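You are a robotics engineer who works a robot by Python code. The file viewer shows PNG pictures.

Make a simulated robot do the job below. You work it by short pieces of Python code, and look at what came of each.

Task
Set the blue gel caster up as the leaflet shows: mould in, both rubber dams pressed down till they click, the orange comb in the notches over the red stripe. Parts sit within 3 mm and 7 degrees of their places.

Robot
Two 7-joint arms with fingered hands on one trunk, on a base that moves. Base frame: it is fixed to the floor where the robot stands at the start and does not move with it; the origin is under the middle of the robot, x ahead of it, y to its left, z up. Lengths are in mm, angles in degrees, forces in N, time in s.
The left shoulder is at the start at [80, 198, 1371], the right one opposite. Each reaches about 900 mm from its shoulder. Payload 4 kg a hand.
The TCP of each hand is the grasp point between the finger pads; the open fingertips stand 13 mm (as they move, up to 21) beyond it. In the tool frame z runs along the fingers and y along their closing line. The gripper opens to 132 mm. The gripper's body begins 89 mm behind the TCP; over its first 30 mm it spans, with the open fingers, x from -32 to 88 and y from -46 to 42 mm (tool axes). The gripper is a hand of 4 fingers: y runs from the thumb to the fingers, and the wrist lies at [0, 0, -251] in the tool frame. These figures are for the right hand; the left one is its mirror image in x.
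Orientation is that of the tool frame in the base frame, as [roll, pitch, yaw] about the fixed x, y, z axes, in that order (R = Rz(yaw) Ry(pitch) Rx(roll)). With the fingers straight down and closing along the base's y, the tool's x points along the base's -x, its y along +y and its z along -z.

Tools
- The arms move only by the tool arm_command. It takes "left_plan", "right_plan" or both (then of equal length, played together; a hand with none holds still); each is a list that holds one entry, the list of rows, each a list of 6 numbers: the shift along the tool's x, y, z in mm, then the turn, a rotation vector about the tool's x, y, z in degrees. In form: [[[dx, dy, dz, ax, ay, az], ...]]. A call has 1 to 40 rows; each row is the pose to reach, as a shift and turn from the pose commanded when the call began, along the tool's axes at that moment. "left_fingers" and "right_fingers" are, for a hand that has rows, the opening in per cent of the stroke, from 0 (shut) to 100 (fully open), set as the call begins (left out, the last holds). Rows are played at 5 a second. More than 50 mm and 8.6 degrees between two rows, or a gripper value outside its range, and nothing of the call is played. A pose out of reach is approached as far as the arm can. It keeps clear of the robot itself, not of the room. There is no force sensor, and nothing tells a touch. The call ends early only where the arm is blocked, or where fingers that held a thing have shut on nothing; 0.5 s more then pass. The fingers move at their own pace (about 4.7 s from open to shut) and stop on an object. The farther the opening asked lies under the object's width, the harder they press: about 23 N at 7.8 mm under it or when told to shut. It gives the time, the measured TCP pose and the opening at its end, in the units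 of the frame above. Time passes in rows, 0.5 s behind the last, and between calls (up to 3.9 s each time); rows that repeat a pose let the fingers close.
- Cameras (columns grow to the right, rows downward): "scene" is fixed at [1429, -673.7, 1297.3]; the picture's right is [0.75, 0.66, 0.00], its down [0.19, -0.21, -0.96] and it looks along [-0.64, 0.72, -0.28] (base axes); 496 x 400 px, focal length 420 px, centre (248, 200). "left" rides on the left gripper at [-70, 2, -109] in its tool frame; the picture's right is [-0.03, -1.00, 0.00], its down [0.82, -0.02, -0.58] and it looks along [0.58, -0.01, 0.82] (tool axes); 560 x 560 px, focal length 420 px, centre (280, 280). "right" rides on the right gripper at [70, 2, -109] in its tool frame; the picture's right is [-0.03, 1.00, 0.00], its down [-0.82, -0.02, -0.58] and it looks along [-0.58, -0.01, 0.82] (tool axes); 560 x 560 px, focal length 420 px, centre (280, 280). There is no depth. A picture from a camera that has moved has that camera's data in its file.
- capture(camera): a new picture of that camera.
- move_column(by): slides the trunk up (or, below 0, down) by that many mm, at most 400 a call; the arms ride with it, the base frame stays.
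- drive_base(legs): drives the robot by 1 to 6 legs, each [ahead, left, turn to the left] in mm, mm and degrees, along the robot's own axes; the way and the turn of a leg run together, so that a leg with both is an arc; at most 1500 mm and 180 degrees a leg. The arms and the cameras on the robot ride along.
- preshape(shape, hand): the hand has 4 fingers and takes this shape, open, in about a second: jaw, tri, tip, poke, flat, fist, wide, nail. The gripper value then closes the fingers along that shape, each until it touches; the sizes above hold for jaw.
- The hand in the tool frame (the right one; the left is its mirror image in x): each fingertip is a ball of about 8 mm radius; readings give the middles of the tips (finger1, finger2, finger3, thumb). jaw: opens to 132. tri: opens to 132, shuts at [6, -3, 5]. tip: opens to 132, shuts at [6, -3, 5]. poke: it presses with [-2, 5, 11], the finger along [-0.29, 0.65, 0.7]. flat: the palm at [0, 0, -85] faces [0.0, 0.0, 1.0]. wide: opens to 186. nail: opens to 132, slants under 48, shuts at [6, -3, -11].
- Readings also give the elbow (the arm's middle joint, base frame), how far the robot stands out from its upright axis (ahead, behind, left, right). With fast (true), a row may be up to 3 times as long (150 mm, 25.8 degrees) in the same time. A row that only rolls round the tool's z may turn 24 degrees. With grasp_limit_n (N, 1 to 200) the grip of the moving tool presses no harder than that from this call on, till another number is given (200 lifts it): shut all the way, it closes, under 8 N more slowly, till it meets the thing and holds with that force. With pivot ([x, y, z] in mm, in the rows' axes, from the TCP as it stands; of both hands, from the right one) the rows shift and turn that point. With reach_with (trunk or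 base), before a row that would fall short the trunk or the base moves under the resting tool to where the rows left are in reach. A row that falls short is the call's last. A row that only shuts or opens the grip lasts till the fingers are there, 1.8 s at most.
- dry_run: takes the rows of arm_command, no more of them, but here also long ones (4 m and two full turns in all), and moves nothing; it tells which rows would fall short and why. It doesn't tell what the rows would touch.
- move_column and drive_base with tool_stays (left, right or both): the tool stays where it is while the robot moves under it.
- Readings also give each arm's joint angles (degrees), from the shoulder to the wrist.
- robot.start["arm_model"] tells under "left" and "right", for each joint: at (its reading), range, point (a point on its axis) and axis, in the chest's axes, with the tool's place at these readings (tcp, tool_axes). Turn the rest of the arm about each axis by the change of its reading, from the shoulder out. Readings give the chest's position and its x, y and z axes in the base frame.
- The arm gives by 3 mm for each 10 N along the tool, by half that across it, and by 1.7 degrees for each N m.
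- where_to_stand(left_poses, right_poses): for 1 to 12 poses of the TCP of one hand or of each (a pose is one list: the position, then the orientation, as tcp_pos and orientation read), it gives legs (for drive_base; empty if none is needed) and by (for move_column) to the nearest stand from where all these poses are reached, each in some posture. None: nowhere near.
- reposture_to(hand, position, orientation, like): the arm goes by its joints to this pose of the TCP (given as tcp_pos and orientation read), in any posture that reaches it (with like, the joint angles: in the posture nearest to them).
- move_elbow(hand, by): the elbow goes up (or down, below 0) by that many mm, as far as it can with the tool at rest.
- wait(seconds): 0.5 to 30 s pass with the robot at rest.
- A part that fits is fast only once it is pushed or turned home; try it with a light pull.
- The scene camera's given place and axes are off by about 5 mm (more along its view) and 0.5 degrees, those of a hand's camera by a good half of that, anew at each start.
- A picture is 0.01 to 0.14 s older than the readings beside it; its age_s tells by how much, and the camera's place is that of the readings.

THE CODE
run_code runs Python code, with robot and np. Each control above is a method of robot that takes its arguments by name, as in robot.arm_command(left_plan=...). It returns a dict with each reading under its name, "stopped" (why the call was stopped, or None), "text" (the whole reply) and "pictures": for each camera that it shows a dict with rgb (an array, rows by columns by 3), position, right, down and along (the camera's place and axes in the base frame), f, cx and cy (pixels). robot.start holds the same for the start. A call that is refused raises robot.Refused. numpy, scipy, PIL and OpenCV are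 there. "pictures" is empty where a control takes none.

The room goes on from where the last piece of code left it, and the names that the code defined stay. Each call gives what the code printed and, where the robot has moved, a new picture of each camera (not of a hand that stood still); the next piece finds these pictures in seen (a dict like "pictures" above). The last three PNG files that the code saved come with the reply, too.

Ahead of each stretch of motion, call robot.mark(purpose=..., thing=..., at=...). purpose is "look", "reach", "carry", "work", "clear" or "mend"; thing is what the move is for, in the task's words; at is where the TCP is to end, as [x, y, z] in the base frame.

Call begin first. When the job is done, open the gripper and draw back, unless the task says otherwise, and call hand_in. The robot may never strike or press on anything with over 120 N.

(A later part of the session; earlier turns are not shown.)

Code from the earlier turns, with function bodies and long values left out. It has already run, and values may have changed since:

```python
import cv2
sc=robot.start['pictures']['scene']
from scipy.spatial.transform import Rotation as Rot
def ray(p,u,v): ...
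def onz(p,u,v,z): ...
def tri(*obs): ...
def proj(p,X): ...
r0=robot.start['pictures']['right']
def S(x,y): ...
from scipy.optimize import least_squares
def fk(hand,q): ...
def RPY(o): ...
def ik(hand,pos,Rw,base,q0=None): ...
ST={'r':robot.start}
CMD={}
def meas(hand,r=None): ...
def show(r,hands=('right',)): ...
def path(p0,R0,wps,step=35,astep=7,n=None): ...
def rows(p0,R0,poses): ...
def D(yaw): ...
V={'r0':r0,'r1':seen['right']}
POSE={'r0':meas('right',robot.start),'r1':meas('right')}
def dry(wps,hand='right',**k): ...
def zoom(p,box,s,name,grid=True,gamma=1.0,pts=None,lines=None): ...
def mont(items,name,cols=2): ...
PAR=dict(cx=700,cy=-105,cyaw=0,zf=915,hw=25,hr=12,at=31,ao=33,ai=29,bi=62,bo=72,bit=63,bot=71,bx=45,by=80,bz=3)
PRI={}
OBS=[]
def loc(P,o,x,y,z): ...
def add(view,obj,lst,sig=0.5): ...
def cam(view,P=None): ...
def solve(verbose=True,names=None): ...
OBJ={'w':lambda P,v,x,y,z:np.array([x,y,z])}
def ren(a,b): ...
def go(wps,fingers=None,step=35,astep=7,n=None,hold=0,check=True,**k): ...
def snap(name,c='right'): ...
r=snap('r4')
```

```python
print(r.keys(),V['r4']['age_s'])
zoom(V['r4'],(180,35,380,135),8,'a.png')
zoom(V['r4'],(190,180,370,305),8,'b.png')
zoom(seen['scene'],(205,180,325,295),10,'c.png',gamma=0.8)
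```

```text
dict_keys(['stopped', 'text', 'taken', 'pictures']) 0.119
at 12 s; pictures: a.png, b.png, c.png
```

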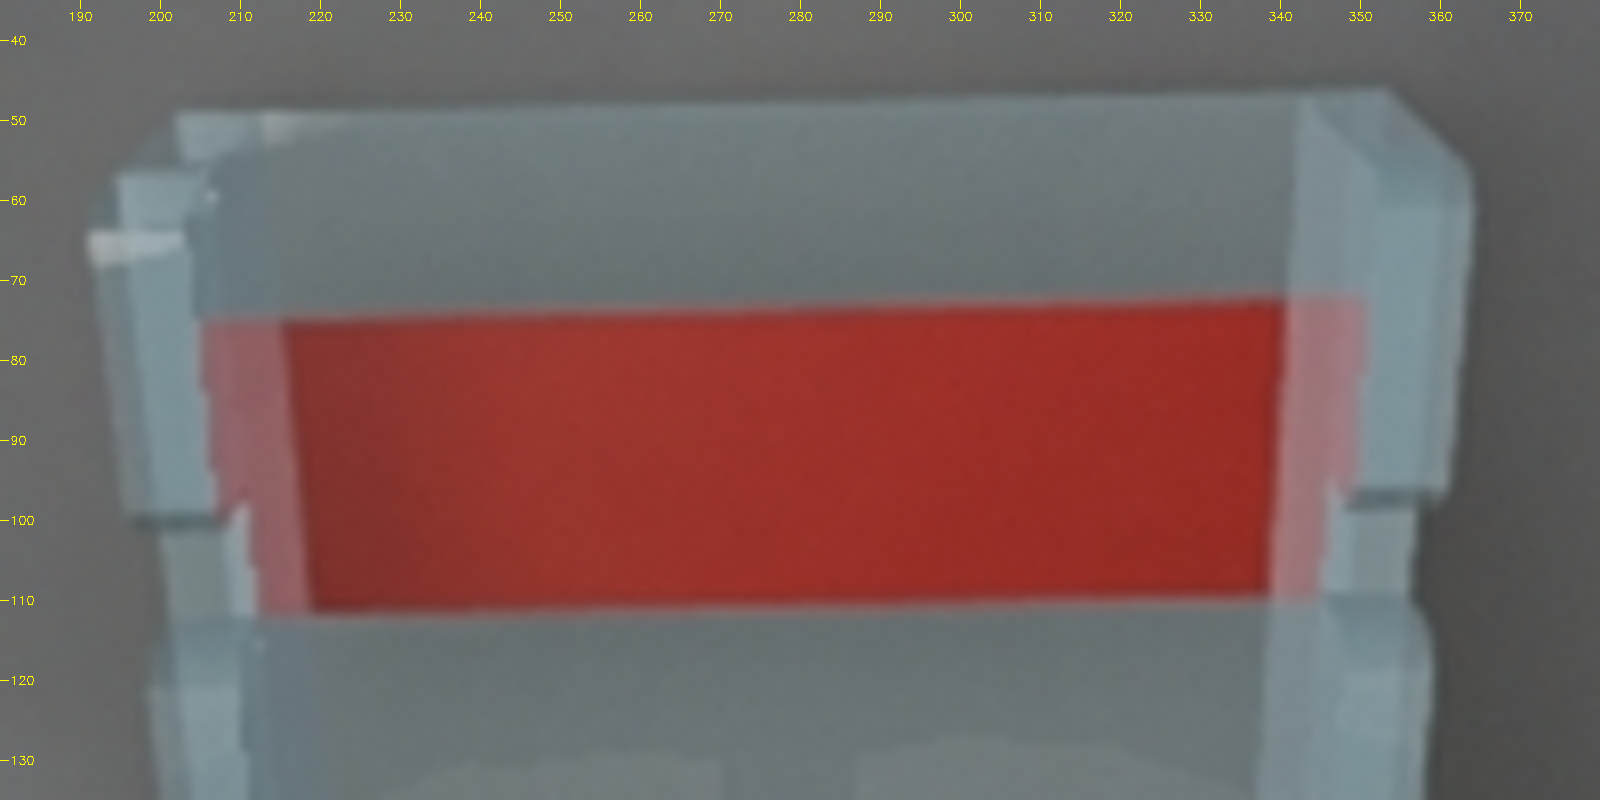

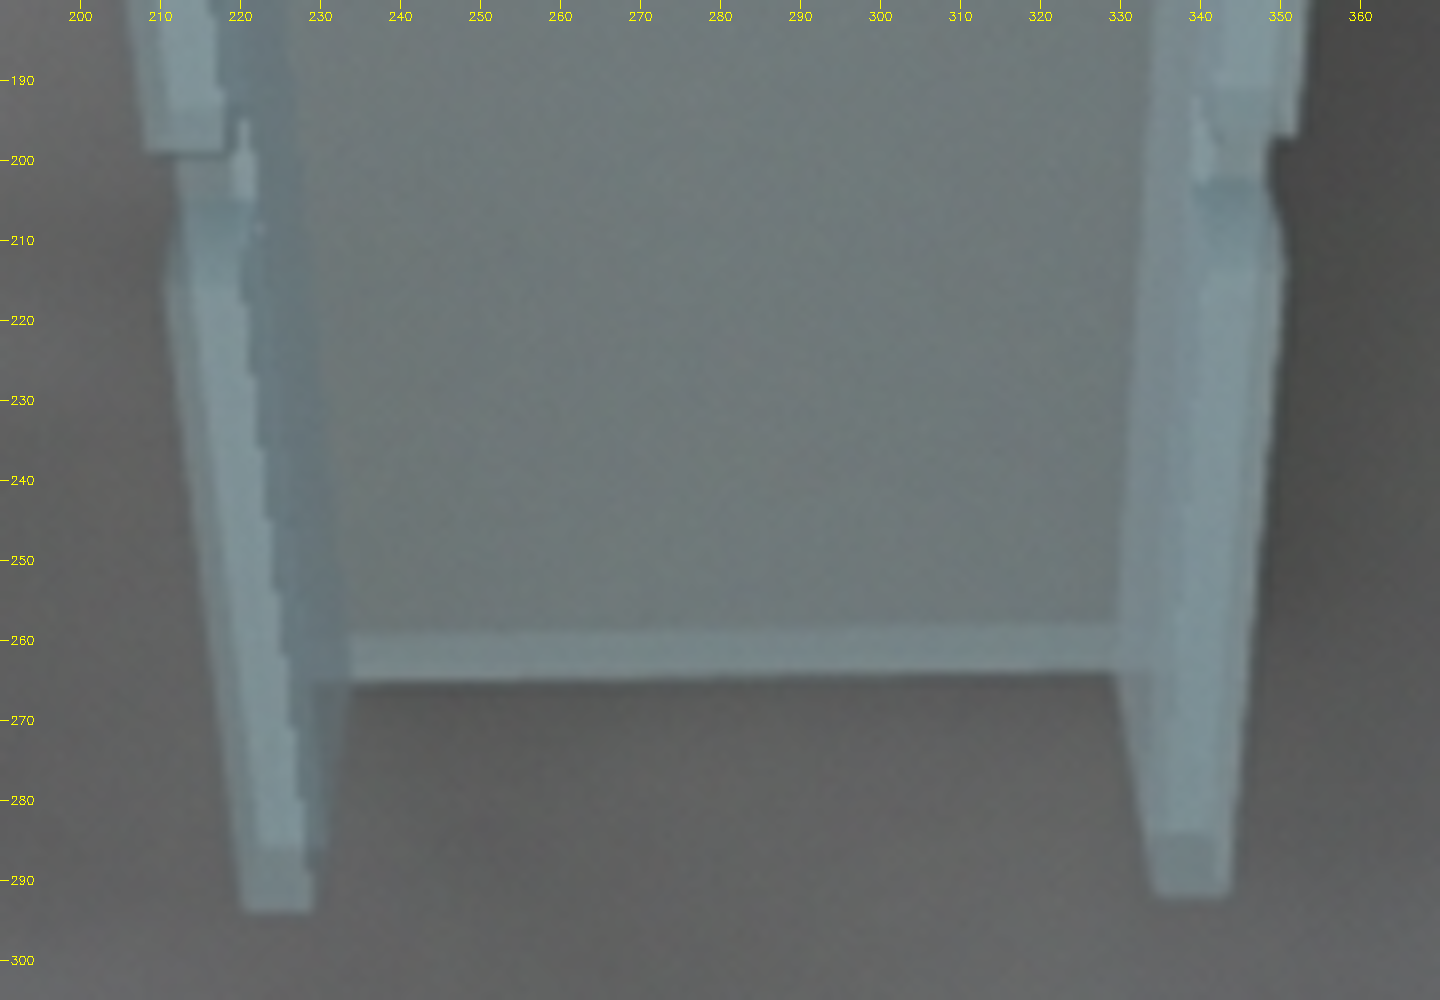

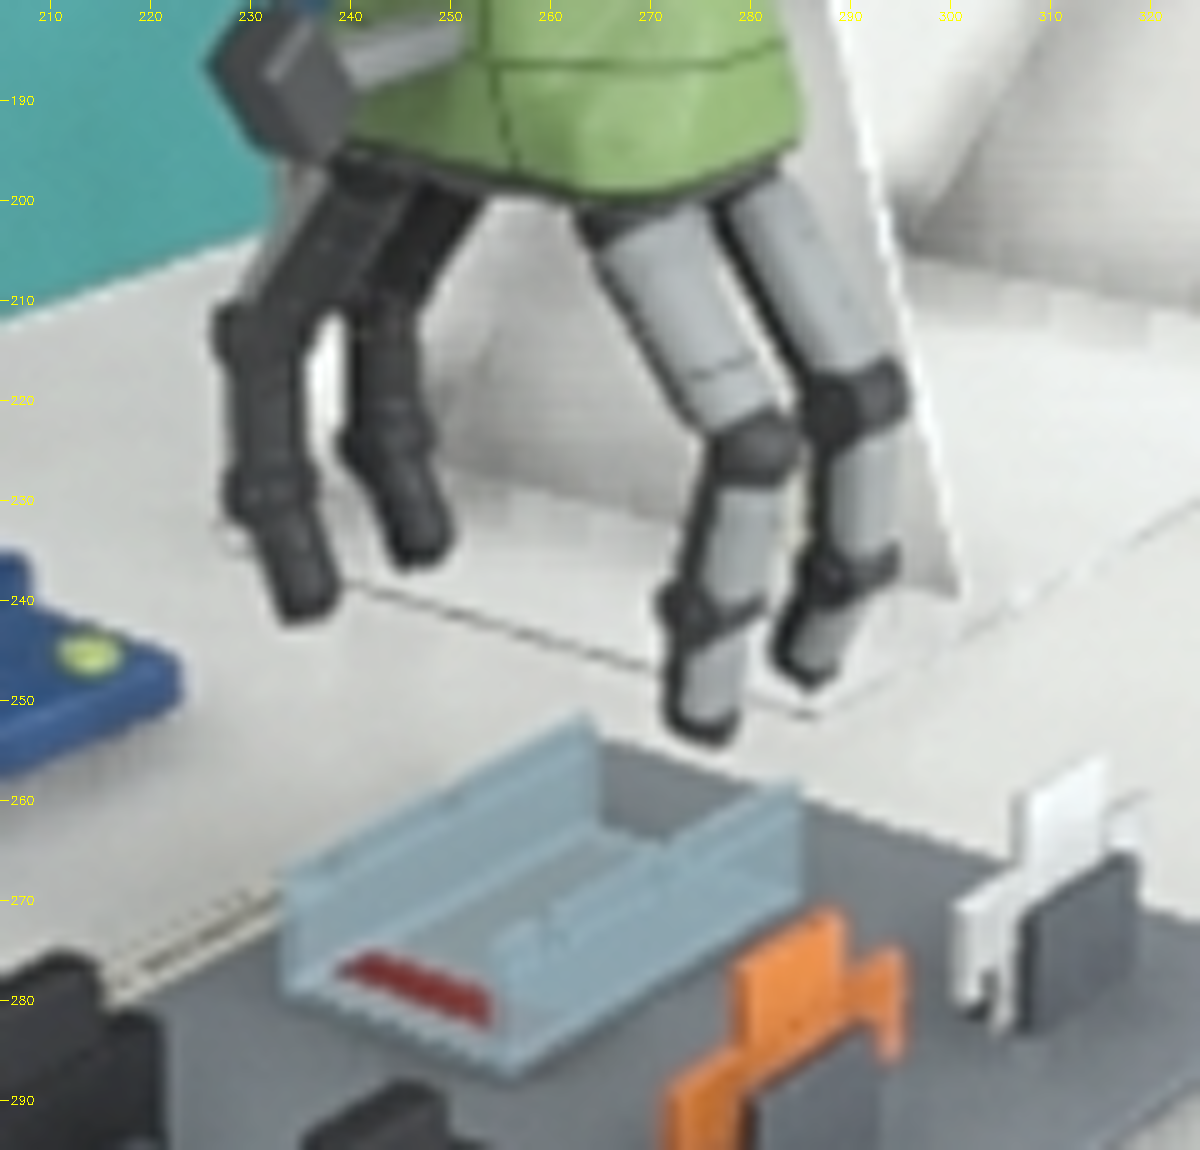

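```python
from scipy.ndimage import map_coordinates
def tipfit(view,tips,draw=None):
    p=V[view];P,R=POSE[view];gimg=p['rgb'].astype(float).mean(2);out=[]
    for t in tips:
        t=np.array(t,float);X=P+R@t;o=p['position'];d=X-o;L=np.linalg.norm(d);d/=L
        ax=R@np.array([0,-np.sign(t[1])*0.35,1.]);e1=ax-d*(ax@d);e1/=np.linalg.norm(e1);e2=np.cross(d,e1)
        E=[]
        for a in np.radians(np.arange(-80,81,5)):
            rr=np.linspace(5.5,10.5,51);uv=proj(p,X+np.outer(rr,np.cos(a)*e1+np.sin(a)*e2))
            if uv.min()<1 or uv.max()>559: continue
            g=map_coordinates(gimg,[uv[:,1]-.5,uv[:,0]-.5],order=1);dg=np.convolve(np.gradient(g),np.ones(5)/5,'same');k=dg.argmax()
            if g[-1]-g[0]>25: E.append(uv[k])
        if len(E)<15: continue
        D_=np.array([ray(p,*e)[1] for e in E])
        def f(x):
            c=d+x[0]*e1/L+x[1]*e2/L;c/=np.linalg.norm(c);return L*np.linalg.norm(np.cross(D_,c),axis=1)-x[2]
        s=least_squares(f,[0,0,8],loss='soft_l1',f_scale=0.1)
        uv=proj(p,X+s.x[0]*e1+s.x[1]*e2);out.append((t,uv));print(view,t,len(E),'uv',uv,'pred',proj(p,X),'r %.2f rms %.2f'%(s.x[2],np.std(s.fun)))
    return out
T132=[[18,74,5],[-18,74,5],[-18,-74,5],[18,-74,5]]
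for v in ('r1','r2','r3'): tipfit(v,T132)
tipfit('r4',[[18.2,49.2,4.8],[-18.2,49.2,4.8],[-18.2,-48.8,4.8],[18.2,-48.8,4.8]])
for v in ('r0','r1','r2','r3','r4'):
    P,R=POSE[v];print(v,R.T@(V[v]['position']-P),np.round(R.T@V[v]['along']*1000),np.round(R.T@V[v]['right']*1000))
PAR.update(mi=25,mf=4,ys1=-41,ys2=-27,yn=-34,nw=2.5,nwt=3.5,nz=20)
add('r4','m',[('mi,ys1,zm+mf',215,75),('-mi,ys1,zm+mf',341,72.2),('mi,ys2,zm+mf',219,111.8),('-mi,ys2,zm+mf',338.6,109.3),('mi,ml,zm+mf',233.7,265.6),('-mi,ml,zm+mf',329.3,263.7),('mw,mlt,zm+mh',220.2,294),('-mw,mlt,zm+mh',343.8,292),('mw,-mlt,zm+mh',190.8,63.7),('-mw,-mlt,zm+mh',364.2,60.8),('mw,yn+nw,zm+nz',201.5,112.5),('-mw,yn+nw,zm+nz',356,109.2),('mw,yn+nwt,zm+mh',198.3,121),('-mw,yn+nwt,zm+mh',359.2,118.3),('mw,yn-nwt,zm+mh',195.5,99.2),('-mw,yn-nwt,zm+mh',361,96)])
add('r3','m',[('mi,ys1,zm+mf',225,461.7),('mi,ys2,zm+mf',241.8,462),('mw,yn-nw,zm+nz',228.8,484.2),('mw,yn+nw,zm+nz',234.4,484.3)])
solve()
```

```text
r1 [18. 74.  5.] 33 uv [532.2 197.3] pred [528.3 195.6] r 8.01 rms 0.09
r1 [-18.  74.   5.] 33 uv [497.2 298.7] pred [494.4 294.8] r 8.08 rms 0.11
r1 [-18. -74.   5.] 33 uv [ 63.4 306.3] pred [ 59.9 302.8] r 8.37 rms 0.12
r1 [ 18. -74.   5.] 33 uv [ 23.  207.8] pred [ 20.  206.3] r 8.17 rms 0.12
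r2 [18. 74.  5.] 33 uv [532.5 197.5] pred [534.1 195.8] r 8.01 rms 0.14
r2 [-18.  74.   5.] 33 uv [498.  299.4] pred [498.9 296. ] r 8.28 rms 0.13
r2 [-18. -74.   5.] 33 uv [ 63.1 306.6] pred [ 59.7 303.7] r 8.40 rms 0.14
r2 [ 18. -74.   5.] 32 uv [ 23.  207.8] pred [ 19.  206.6] r 8.09 rms 0.12
r3 [18. 74.  5.] 33 uv [532.6 197.5] pred [533.6 192.2] r 8.10 rms 0.09
r3 [-18.  74.   5.] 33 uv [497.7 299.2] pred [499.1 292.3] r 8.24 rms 0.11
r3 [-18. -74.   5.] 33 uv [ 63.4 306.2] pred [ 62.6 302.6] r 8.26 rms 0.09
r3 [ 18. -74.   5.] 33 uv [ 23.4 207.6] pred [ 22.5 205.7] r 8.00 rms 0.08
r4 [18.2 49.2  4.8] 32 uv [444.3 198.6] pred [449.  200.2] r 7.84 rms 0.13
r4 [-18.2  49.2   4.8] 33 uv [423.  299.1] pred [426.6 299.9] r 7.99 rms 0.18
r4 [-18.2 -48.8   4.8] 24 uv [138.9 303.1] pred [137.9 305.8] r 7.19 rms 0.06
r4 [ 18.2 -48.8   4.8] 33 uv [105.7 206.3] pred [110.2 208.2] r 8.01 rms 0.10
r0 [  70.1    2.2 -109.3] [-578.  -15.  816.] [ -27. 1000.   -0.]
r1 [  69.7    3.4 -108.1] [-577.  -12.  817.] [ -23. 1000.   -1.]
r2 [  69.4    3.1 -106.4] [-579.  -15.  815.] [ -24. 1000.    2.]
r3 [  69.     2.  -107.7] [-578.  -12.  816.] [ -26. 1000.   -4.]
r4 [  70.6    1.9 -106.9] [-578.  -14.  816.] [ -25. 1000.   -1.]
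cx=706.43±0.8 cy=-108.75±0.6 cyaw=-0.67±0.1 zf=919.34±2.2 hw=23.48±0.3 hr=11.74±0.3 at=35.66±0.2 ao=34.18±0.2 ai=30.86±0.2 bi=62.76±0.3 bo=72.73±0.3 bit=64.43±0.3 bot=71.54±0.3 bx=50.02±0.3 by=76.38±0.3 bz=2.73±0.4 H0=-0.91±0.7 L0=0.00±2.0 S0=-0.26±3.5 H1=-0.69±1.3 L1=-0.00±2.0 S1=2.62±3.8 H2=-0.91±1.7 L2=-0.00±2.0 S2=-1.90±3.4 H3=-0.08±0.1 L3=0.00±0.2 S3=0.36±0.2 H4=-0.06±0.1 L4=-0.00±0.2 S4=0.24±0.2 H5=-0.13±0.1 L5=0.00±0.2 S5=0.43±0.2 aib=29.55±0.3 mx=927.73±0.7 my=-67.27±0.7 myaw=2.03±0.1 mw=29.01±0.1 ml=50.05±0.3 mlt=48.76±0.2 mh=28.86±0.6 zm=909.85±2.2 ox=1017.31±1.2 oy=-108.79±0.9 oyaw=1.47±0.6 ot=1.91±0.4 ow=35.55±0.2 otw=14.65±0.3 oh=45.70±0.7 osh=29.63±0.7 ohk=11.38±0.8 ohi=29.99±0.3 ob=16.47±0.8 mi=24.91±0.1 mf=2.84±0.6 ys1=-40.89±0.2 ys2=-26.89±0.2 yn=-33.89±0.2 nw=2.74±0.2 nwt=3.73±0.1 nz=20.18±0.6
rms 0.5153648581854452
at 12 s; pictures: none, as the robot has not moved
```

```python
P0,R0_=POSE['r0'];MNT_p=np.array([70.0,2.1,-109.3]);MNT_R=R0_.T@np.array([r0['right'],r0['down'],r0['along']]).T
def tcp_of(p):
    M=np.array([p['right'],p['down'],p['along']]).T;R=Rot.from_matrix(M@MNT_R.T).as_matrix();return p['position']-R@MNT_p,R
def pt(p):
    P,R=tcp_of(p);print(P,np.round(Rot.from_matrix(R).as_euler('xyz',degrees=True),2).tolist())
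print(ST['r']['right_tcp_pos'],ST['r']['pictures'].keys(),ST['r']['chest position'],ST['r']['chest axes'])
if 'right' in ST['r']['pictures']: pt(ST['r']['pictures']['right'])
pt(V['r4']);pt(seen['right']);pt(robot.capture(camera='right')['pictures']['right'])
d=robot.dry_run(right_plan=[[[0,0,0,0,0,0]]]);print({k:v for k,v in d.items() if k!='pictures'})
for a in (ST['r']['pictures'].get('right'),seen['right']):
    if a is not None: print(cv2.phaseCorrelate(V['r4']['rgb'][20:170,150:460].mean(2),a['rgb'][20:170,150:460].mean(2)))
```

```text
[926.9, -66.9, 988.2] dict_keys([]) [223.1, -162.6, 1427.8] [[0.5102, 0.8601, -0.002], [-0.8601, 0.5102, 0.0014], [0.0022, 0.001, 1.0]]
[927.  -67.3 985.9] [179.77, 0.47, -87.52]
[927.  -67.3 985.9] [179.77, 0.47, -87.52]
[927.  -67.3 985.9] [179.77, 0.47, -87.52]
{'stopped': None, 'text': 'every row is in reach\nright fingertips at the last pose, as now bent (base frame): [[878.0, -87.0, 984.0], [877.0, -51.0, 985.0], [975.0, -47.0, 985.0], [976.0, -83.0, 984.0]]', 'every row is in reach': '', 'right fingertips at the last pose, as now bent (base frame)': [[878.0, -87.0, 984.0], [877.0, -51.0, 985.0], [975.0, -47.0, 985.0], [976.0, -83.0, 984.0]]}
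((0.006280862592632275, 0.000711541384504244), 0.9770843492798544)
at 12 s; pictures: scene
```

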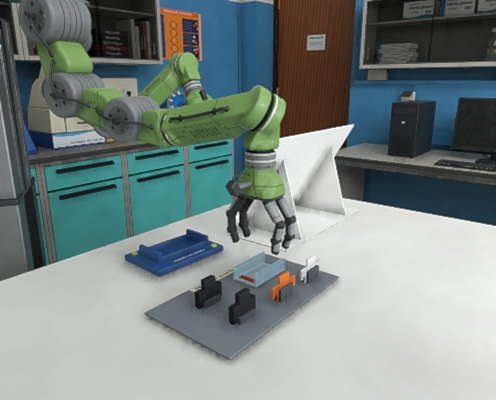

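```python
for v in V:
    if v[0]=='r': POSE[v]=tcp_of(V[v])
def snap(name):
    V[name]=robot.capture(camera='right')['pictures']['right'];POSE[name]=tcp_of(V[name]);V['S'+name]=robot.capture(camera='scene')['pictures']['scene'];print(name,end=' ');pt(V[name])
def toolpose(v,P=None):
    P=P or PAR;p=V[v];M=np.array([p['right'],p['down'],p['along']]).T
    d=np.array([P.get(f'{v}_{i}',0) for i in range(6)])
    R=M@Rot.from_rotvec(d[3:],degrees=True).as_matrix()@MNT_R.T
    return p['position']+M@d[:3]-R@MNT_p,R
def _t(P,v,x,y,z):
    p,R=toolpose(v,P);return p+R@np.array([x,y,z])
OBJ['t']=_t
add('r3','t',[('17.8,74.1,5',532.5,197.5),('-17.8,74.1,5',497.6,299.1),('-17.8,-73.8,5',63.3,306.3),('17.8,-73.8,5',23.1,207.7)],1.5)
add('r4','t',[('18.1,49.1,4.8',444.3,198.6),('-18.1,49.1,4.8',423,299.1),('18.1,-48.8,4.8',105.7,206.3)],1.5)
P,R=POSE['r4']
pts=[proj(cam('s'),P+R@np.array(t)) for t in [[18.2,49.2,4.8],[-18.2,49.2,4.8],[-18.2,-48.8,4.8],[18.2,-48.8,4.8]]];print(pts)
solve()
pts=[proj(cam('s'),P+R@np.array(t)) for t in [[18.2,49.2,4.8],[-18.2,49.2,4.8],[-18.2,-48.8,4.8],[18.2,-48.8,4.8]]]
zoom(seen['scene'],(215,215,305,265),14,'c.png',gamma=0.8,pts=pts)
```

```text
[array([235.6, 239.7]), array([246.8, 234.6]), array([285.4, 245.5]), array([274.7, 251.4])]
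cx=705.68±0.6 cy=-107.27±0.4 cyaw=-0.67±0.1 zf=916.61±0.9 hw=23.46±0.3 hr=11.74±0.3 at=35.62±0.2 ao=34.15±0.2 ai=30.82±0.2 bi=62.71±0.2 bo=72.69±0.3 bit=64.39±0.3 bot=71.51±0.3 bx=50.05±0.2 by=76.29±0.3 bz=2.90±0.4 H0=1.17±0.4 L0=0.00±2.0 S0=-1.93±3.6 H1=-1.33±0.3 L1=0.00±2.0 S1=4.09±3.7 H2=1.51±0.4 L2=-0.00±2.0 S2=1.43±3.2 H3=-0.03±0.1 L3=-0.00±0.2 S3=0.32±0.2 H4=-0.12±0.1 L4=0.00±0.2 S4=0.34±0.2 H5=-0.16±0.1 L5=-0.00±0.2 S5=0.43±0.2 aib=29.50±0.3 mx=926.04±0.5 my=-66.00±0.6 myaw=2.03±0.1 mw=29.05±0.1 ml=50.00±0.3 mlt=48.80±0.2 mh=28.70±0.6 zm=907.39±0.9 ox=1015.64±1.1 oy=-107.46±0.7 oyaw=1.59±0.6 ot=1.95±0.4 ow=35.48±0.2 otw=14.62±0.3 oh=45.32±0.7 osh=29.29±0.7 ohk=11.12±0.8 ohi=29.91±0.3 ob=16.20±0.8 mi=24.93±0.1 mf=2.74±0.6 ys1=-40.96±0.2 ys2=-26.95±0.2 yn=-33.92±0.2 nw=2.73±0.2 nwt=3.74±0.1 nz=20.00±0.6
rms 0.5518423079764105
at 12 s; pictures: c.png
```

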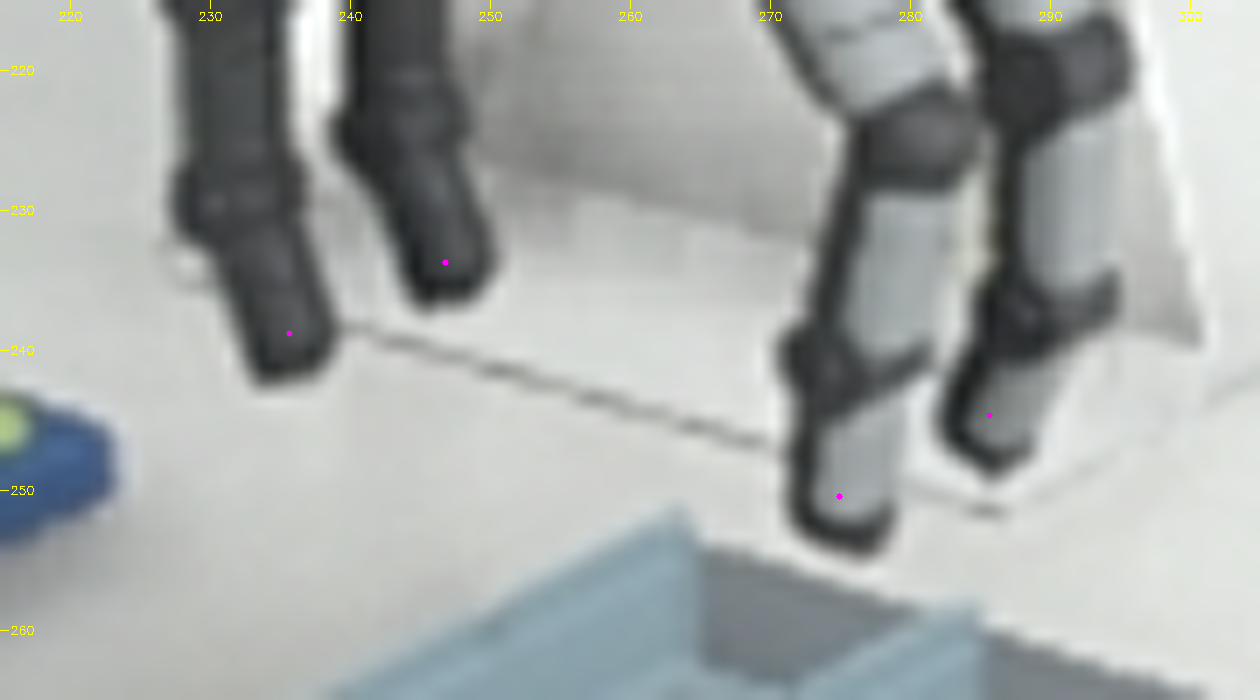

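```python
print(toolpose('r4')[0],Rot.from_matrix(toolpose('r4')[1]).as_euler('xyz',degrees=True))
RV=lambda v:Rot.from_rotvec(v,degrees=True).as_matrix()
robot.mark(purpose="reach",thing="mould",at=[926,-66,935])
r=go([([926.5,-65.3,938.0],RV([-0.35,-0.2,-0.1])@D(272.0))],step=14)
snap('r5')
def mlines(P,f):
    mw,ml,mh,mlt,mi,mf=[P[k] for k in ('mw','ml','mh','mlt','mi','mf')];L=[]
    for s in (1,-1):
        L+=[(f(s*mw,-mlt,mh),f(s*mw,mlt,mh)),(f(s*mi,P['ys1'],mf),f(s*mi,P['ys2'],mf)),(f(-mi,s*ml,mf),f(mi,s*ml,mf))]
    for y in (P['ys1'],P['ys2']): L.append((f(-mi,y,mf),f(mi,y,mf)))
    return L
zoom(cam('r5'),(60,40,500,400),3,'a.png',lines=mlines(PAR,lambda x,y,z:loc(PAR,'m',x,y,z+PAR['zm'])))
```

```text
[927.2 -66.8 986.1] [179.8   0.5 -87.5]
t 13.8 stopped None
right [925.3, -67.0, 937.7] [179.9, 0.0, -88.1] w 80.2 q [44.6, 14.6, 40.1, 40.8, 140.7, 117.2, -26.5] elbow [625.3, -147.3, 1197.8]
  cmd [926.5 -65.3 938. ] err [-1.2 -1.7 -0.3] [ 0.3  0.3 -0. ]
r5 [926.8 -66.5 937.4] [-179.96, 0.0, -88.09]
at 14 s; pictures: scene, right, a.png
```

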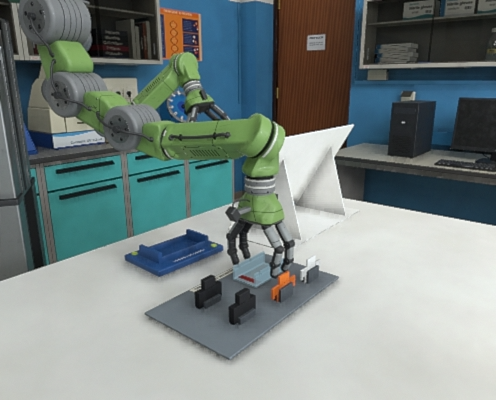

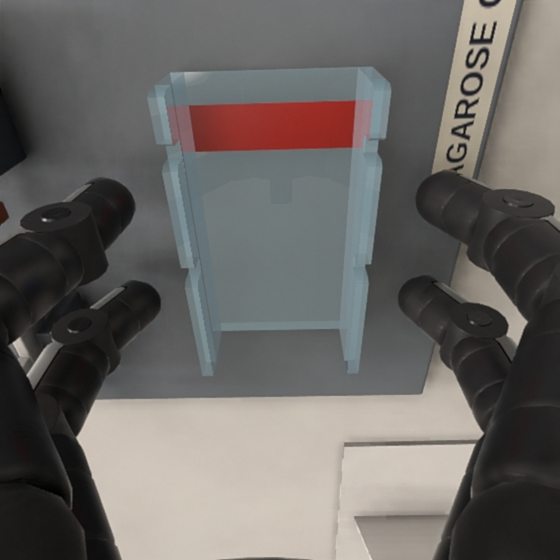

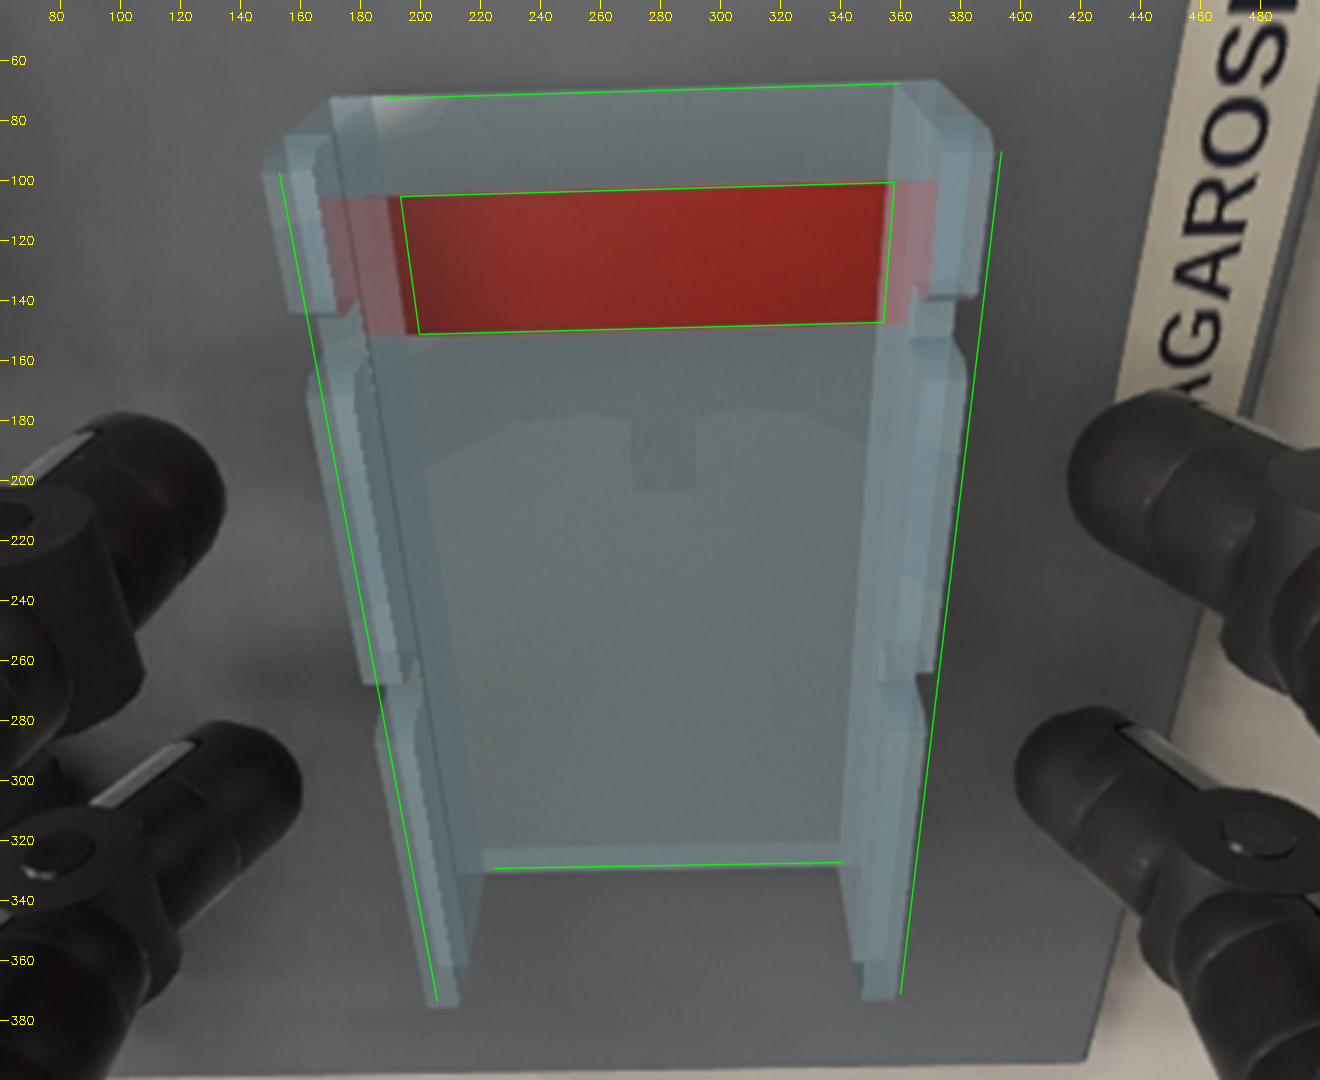

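```python
def newview(v):
    for i in range(6): PAR.setdefault(f'{v}_{i}',0.);PRI[f'{v}_{i}']=(0,(0.9,0.12)[i//3])
for v in ('r0','r1','r2','r3','r4','r5'): newview(v)
add('r5','m',[('mi,ys1,zm+mf',188.7,105),('-mi,ys1,zm+mf',355.3,100.3),('mi,ys2,zm+mf',195.3,152),('-mi,ys2,zm+mf',352.3,148),('mi,ml,zm+mf',221.7,330.7),('-mi,ml,zm+mf',338.7,328.7),('mw,mlt,zm+mh',202.3,375.7),('-mw,mlt,zm+mh',358.3,373),('mw,-mlt,zm+mh',147.7,97.7),('-mw,-mlt,zm+mh',391.3,90.7)])
solve()
P,R=toolpose('r5');print(P,Rot.from_matrix(R).as_euler('xyz',degrees=True),'mould bottom centre in tool',R.T@(loc(PAR,'m',0,0,PAR['zm'])-P))
```

```text
cx=705.74±0.7 cy=-107.23±0.5 cyaw=-0.62±0.1 zf=916.97±1.0 hw=23.42±0.3 hr=11.71±0.3 at=35.62±0.2 ao=34.13±0.2 ai=30.81±0.2 bi=62.64±0.3 bo=72.60±0.3 bit=64.31±0.3 bot=71.41±0.3 bx=49.97±0.3 by=76.22±0.3 bz=2.78±0.4 H0=0.98±0.4 L0=0.00±2.0 S0=-0.76±3.6 H1=-1.52±0.3 L1=0.00±2.0 S1=3.32±3.6 H2=1.52±0.4 L2=-0.00±2.0 S2=0.73±3.4 H3=-0.12±0.1 L3=0.00±0.2 S3=0.30±0.2 H4=-0.02±0.1 L4=-0.00±0.2 S4=0.28±0.2 H5=-0.17±0.1 L5=0.00±0.2 S5=0.38±0.2 aib=29.52±0.3 mx=926.54±0.7 my=-65.66±0.7 myaw=2.07±0.1 mw=29.09±0.2 ml=50.07±0.3 mlt=48.86±0.2 mh=28.80±0.6 zm=907.79±1.0 ox=1016.16±1.2 oy=-107.14±0.8 oyaw=1.58±0.6 ot=1.94±0.4 ow=35.51±0.3 otw=14.64±0.3 oh=45.60±0.7 osh=29.56±0.7 ohk=11.38±0.8 ohi=29.94±0.3 ob=16.45±0.8 mi=24.98±0.1 mf=2.84±0.6 ys1=-41.11±0.2 ys2=-26.94±0.2 yn=-33.99±0.2 nw=2.75±0.2 nwt=3.74±0.1 nz=20.08±0.6
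rms 0.5212472072524856
[926.3 -66.  936.8] [180.    0.  -88.1] mould bottom centre in tool [-0.3 -0.2 29. ]
at 14 s; pictures: none, as the robot has not moved
```

```python
p,R=CMD['right']
r=go([(p+[0,0,-1],R)],fingers=35,hold=5,grasp_limit_n=16)
print(r['right_fingertips']);snap('r6')
def ok(wps):
    p,R=CMD['right'];P=path(p,R,wps,step=45,astep=8)
    t=robot.dry_run(right_plan=[rows(p,R,P)])['text'];return 'ok' if 'every row is in reach' in t else t.split('\n')[0][29:130]
for y,yaw in ((-107,180),(-163,180)):
    for x in (705,690,675):
        for z in (950,975,1000,1020): print(x,y,z,ok([([926,-66,980],R),([x,y,z],D(yaw))]))
```

```text
t 15.1 stopped None
right [925.3, -66.2, 937.3] [179.9, 0.0, -88.1] w 52.9 q [44.6, 14.8, 39.9, 40.7, 140.8, 117.0, -26.4] elbow [626.4, -143.3, 1200.1]
  cmd [926.5 -65.3 937. ] err [-1.2 -0.9  0.3] [ 0.3  0.3 -0. ]
[[18.6, 33.5, 4.1], [-18.4, 33.6, 4.8], [-17.7, -34.1, 5.6], [17.6, -34.3, 5.6]]
r6 [925.6 -65.8 934.3] [179.92, 0.0, -88.02]
705 -107 950 ok
705 -107 975 ok
705 -107 1000 ok
705 -107 1020 row 13 (row 13: the arm would meet the robot's body; short by 16.0 mm and 6.0 degrees; no clear postu
690 -107 950 ok
690 -107 975 ok
690 -107 1000 ok
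690 -107 1020 row 12, 13 (row 12: the arm would meet the robot's body; short by 10.0 mm and 4.0 degrees; no clear p
675 -107 950 ok
675 -107 975 ok
675 -107 1000 ok
675 -107 1020 row 12, 13 (row 12: the arm would meet the robot's body; short by 20.0 mm and 7.0 degrees; no clear p
705 -163 950 ok
705 -163 975 ok
705 -163 1000 ok
705 -163 1020 ok
690 -163 950 ok
690 -163 975 ok
690 -163 1000 ok
690 -163 1020 ok
675 -163 950 ok
675 -163 975 ok
675 -163 1000 ok
675 -163 1020 row 13 (row 13: the arm would meet the robot's body; short by 10.0 mm and 3.0 degrees; no clear postu
at 15 s; pictures: scene, right
```

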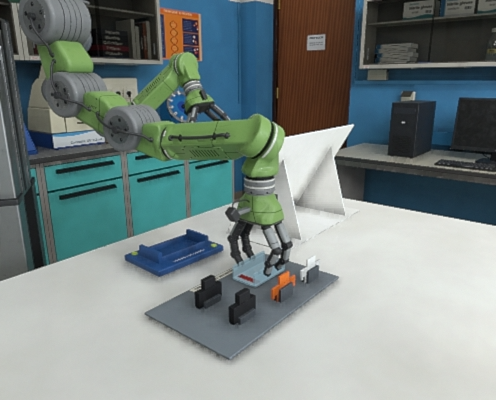

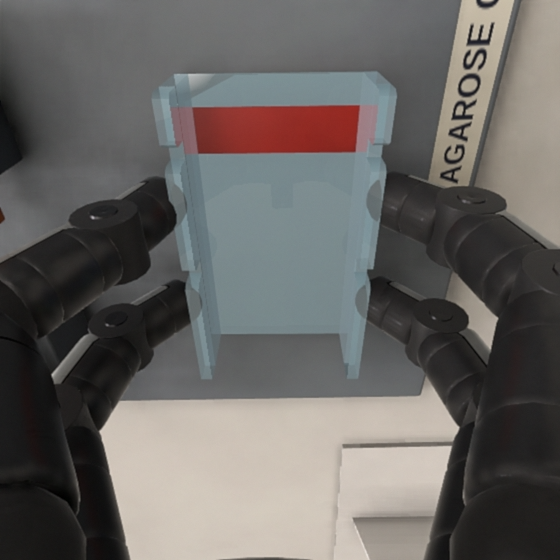

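```python
p,R=CMD['right']
robot.mark(purpose="carry",thing="mould",at=[705.7,-107.2,945])
r=go([(p+[0,0,25],R),([905,-69,984],D(258)),([810,-88,986],D(180)),([712,-106,982],D(97)),([706.2,-106.7,966],D(89.4))],step=22,astep=8)
snap('r7')
```

```text
NOT RUN right hand would fall short: row 24 (row 24: the arm would meet the robot's body; short by 2.0 mm and 44.0 degrees; another posture of the arm reaches the last pose; with reach_with the robot looks for a place from which the rows are in reach)
right fingertips at the last pose, as now bent (base frame): [[740.0, -90.0, 960.0], [739.0, -126.0, 960.0], [671.0, -125.0, 960.0], [672.0, -89.0, 960.0]]
r7 [925.6 -65.8 934.3] [179.92, 0.0, -88.02]
at 15 s; pictures: scene
```

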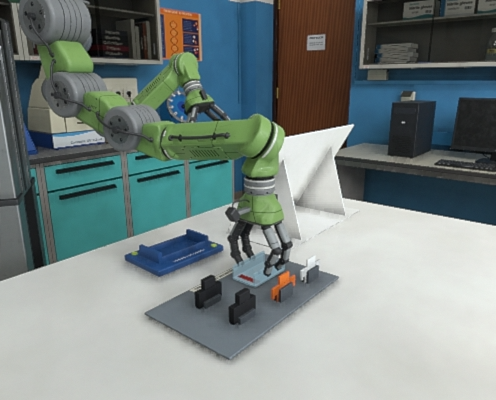

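```python
def ok(wps,step=22,astep=8):
    p,R=CMD['right'];P=path(p,R,wps,step=step,astep=astep)
    t=robot.dry_run(right_plan=[rows(p,R,P)])['text'];return len(P),('ok' if 'every row is in reach' in t else t.split('\n')[0][29:150])
for z in (975,978,982,990):
  for ast in (7,8,8.5):
    print(z,ast,ok([(p+[0,0,25],R),([905,-69,z],D(258)),([810,-88,z],D(180)),([712,-106,z],D(97)),([706.2,-106.7,966],D(89.4))],astep=ast),
      ok([(p+[0,0,25],R),([905,-69,z],D(258)),([830,-85,z],D(180)),([750,-100,z],D(100)),([706.2,-106.7,966],D(89.4)),([706.2,-106.7,944],D(89.4))],astep=ast))
```

```text
975 7 (28, "row 28 (row 28: the arm would meet the robot's body; short by 1.0 mm and 44.0 degrees; another posture of the arm reaches") (29, "row 28, 29 (row 28: the arm would meet the robot's body; short by 3.0 mm and 44.0 degrees; another posture of the arm rea")
975 8 (24, "row 24 (row 24: the arm would meet the robot's body; short by 1.0 mm and 45.0 degrees; another posture of the arm reaches") (26, "row 25, 26 (row 25: the arm would meet the robot's body; short by 3.0 mm and 44.0 degrees; another posture of the arm rea")
975 8.5 (23, "row 23 (row 23: the arm would meet the robot's body; short by 2.0 mm and 44.0 degrees; another posture of the arm reaches") (25, "row 24, 25 (row 24: the arm would meet the robot's body; short by 2.0 mm and 43.0 degrees; another posture of the arm rea")
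978 7 (28, "row 28 (row 28: the arm would meet the robot's body; short by 2.0 mm and 45.0 degrees; another posture of the arm reaches") (29, "row 28, 29 (row 28: the arm would meet the robot's body; short by 3.0 mm and 44.0 degrees; another posture of the arm rea")
978 8 (24, "row 24 (row 24: the arm would meet the robot's body; short by 2.0 mm and 43.0 degrees; another posture of the arm reaches") (26, "row 25, 26 (row 25: the arm would meet the robot's body; short by 3.0 mm and 44.0 degrees; another posture of the arm rea")
978 8.5 (23, "row 23 (row 23: the arm would meet the robot's body; short by 2.0 mm and 44.0 degrees; another posture of the arm reaches") (25, "row 24, 25 (row 24: the arm would meet the robot's body; short by 2.0 mm and 44.0 degrees; another posture of the arm rea")
982 7 (28, "row 28 (row 28: the arm would meet the robot's body; short by 2.0 mm and 45.0 degrees; another posture of the arm reaches") (29, "row 28, 29 (row 28: the arm would meet the robot's body; short by 3.0 mm and 44.0 degrees; another posture of the arm rea")
982 8 (24, "row 24 (row 24: the arm would meet the robot's body; short by 2.0 mm and 44.0 degrees; another posture of the arm reaches") (26, "row 25, 26 (row 25: the arm would meet the robot's body; short by 3.0 mm and 44.0 degrees; another posture of the arm rea")
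982 8.5 (23, "row 23 (row 23: the arm would meet the robot's body; short by 3.0 mm and 44.0 degrees; another posture of the arm reaches") (25, "row 24, 25 (row 24: the arm would meet the robot's body; short by 2.0 mm and 44.0 degrees; another posture of the arm rea")
990 7 (28, "row 28 (row 28: the arm would meet the robot's body; short by 3.0 mm and 45.0 degrees; another posture of the arm reaches") (29, "row 28, 29 (row 28: the arm would meet the robot's body; short by 3.0 mm and 44.0 degrees; another posture of the arm rea")
990 8 (25, "row 25 (row 25: the arm would meet the robot's body; short by 2.0 mm and 45.0 degrees; another posture of the arm reaches") (26, "row 25, 26 (row 25: the arm would meet the robot's body; short by 3.0 mm and 44.0 degrees; another posture of the arm rea")
990 8.5 (23, "row 23 (row 23: the arm would meet the robot's body; short by 3.0 mm and 45.0 degrees; another posture of the arm reaches") (25, "row 24, 25 (row 24: the arm would meet the robot's body; short by 2.0 mm and 44.0 degrees; another posture of the arm rea")
at 15 s; pictures: scene
```

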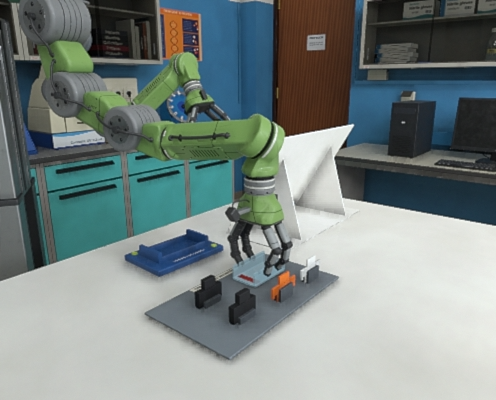

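```python
def rows(p0,R0,poses):
    out=[];prev=np.zeros(3)
    for p,R in poses:
        v=Rot.from_matrix(R0.T@R).as_rotvec(degrees=True);n=np.linalg.norm(v)
        if n>90:
            w=v*(n-360)/n
            if np.linalg.norm(w-prev)<np.linalg.norm(v-prev): v=w
        prev=v;out.append([float(x) for x in np.r_[R0.T@(p-p0),v]])
    return out
p,R=CMD['right']
robot.mark(purpose="carry",thing="mould",at=[705.7,-107.2,945])
r=go([(p+[0,0,25],R),([905,-69,984],D(258)),([810,-88,986],D(180)),([715,-105,980],D(97)),([706.2,-106.7,966],D(89.4))],step=22,astep=8)
snap('r7')
```

```text
t 21.1 stopped None
right [704.8, -107.9, 965.1] [-180.0, 0.0, 89.4] w 52.9 q [41.5, -20.7, 27.8, 110.3, 108.6, 161.0, 126.9] elbow [427.4, -195.8, 1109.7]
  cmd [ 706.2 -106.7  966. ] err [-1.4 -1.2 -0.9] [0. 0. 0.]
r7 [ 704.  -108.7  963. ] [-179.95, -0.04, 89.49]
at 21 s; pictures: scene, right
```

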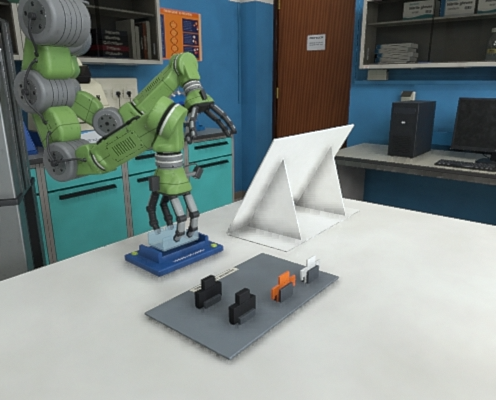

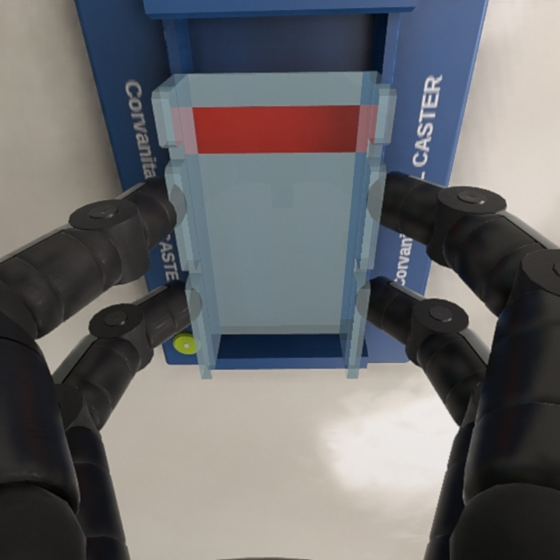

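```python
g=dict(gamma=0.65)
mont([(V['r7'],(135,0,225,160),6,g),(V['r7'],(340,0,430,160),6,g)],'a.png')
mont([(V['r7'],(160,315,250,390),8,g),(V['r7'],(310,315,400,390),8,g)],'b.png')
def clines(P):
    f=lambda x,y,z:loc(P,'c',x,y,P['zf']+z);L=[]
    for s in (1,-1):
        L+=[(f(s*P['ai'],-P['bi'],P['hr']),f(s*P['ai'],P['bi'],P['hr'])),(f(s*P['ao'],-P['bi'],P['hr']),f(s*P['ao'],P['bi'],P['hr'])),(f(-P['at'],s*P['bit'],P['hw']),f(P['at'],s*P['bit'],P['hw'])),(f(-P['at'],s*P['bot'],P['hw']),f(P['at'],s*P['bot'],P['hw']))]
    return L
zoom(cam('r7'),(100,0,460,400),3,'c.png',gamma=0.65,lines=clines(PAR))
```

```text
at 21 s; pictures: a.png, b.png, c.png
```

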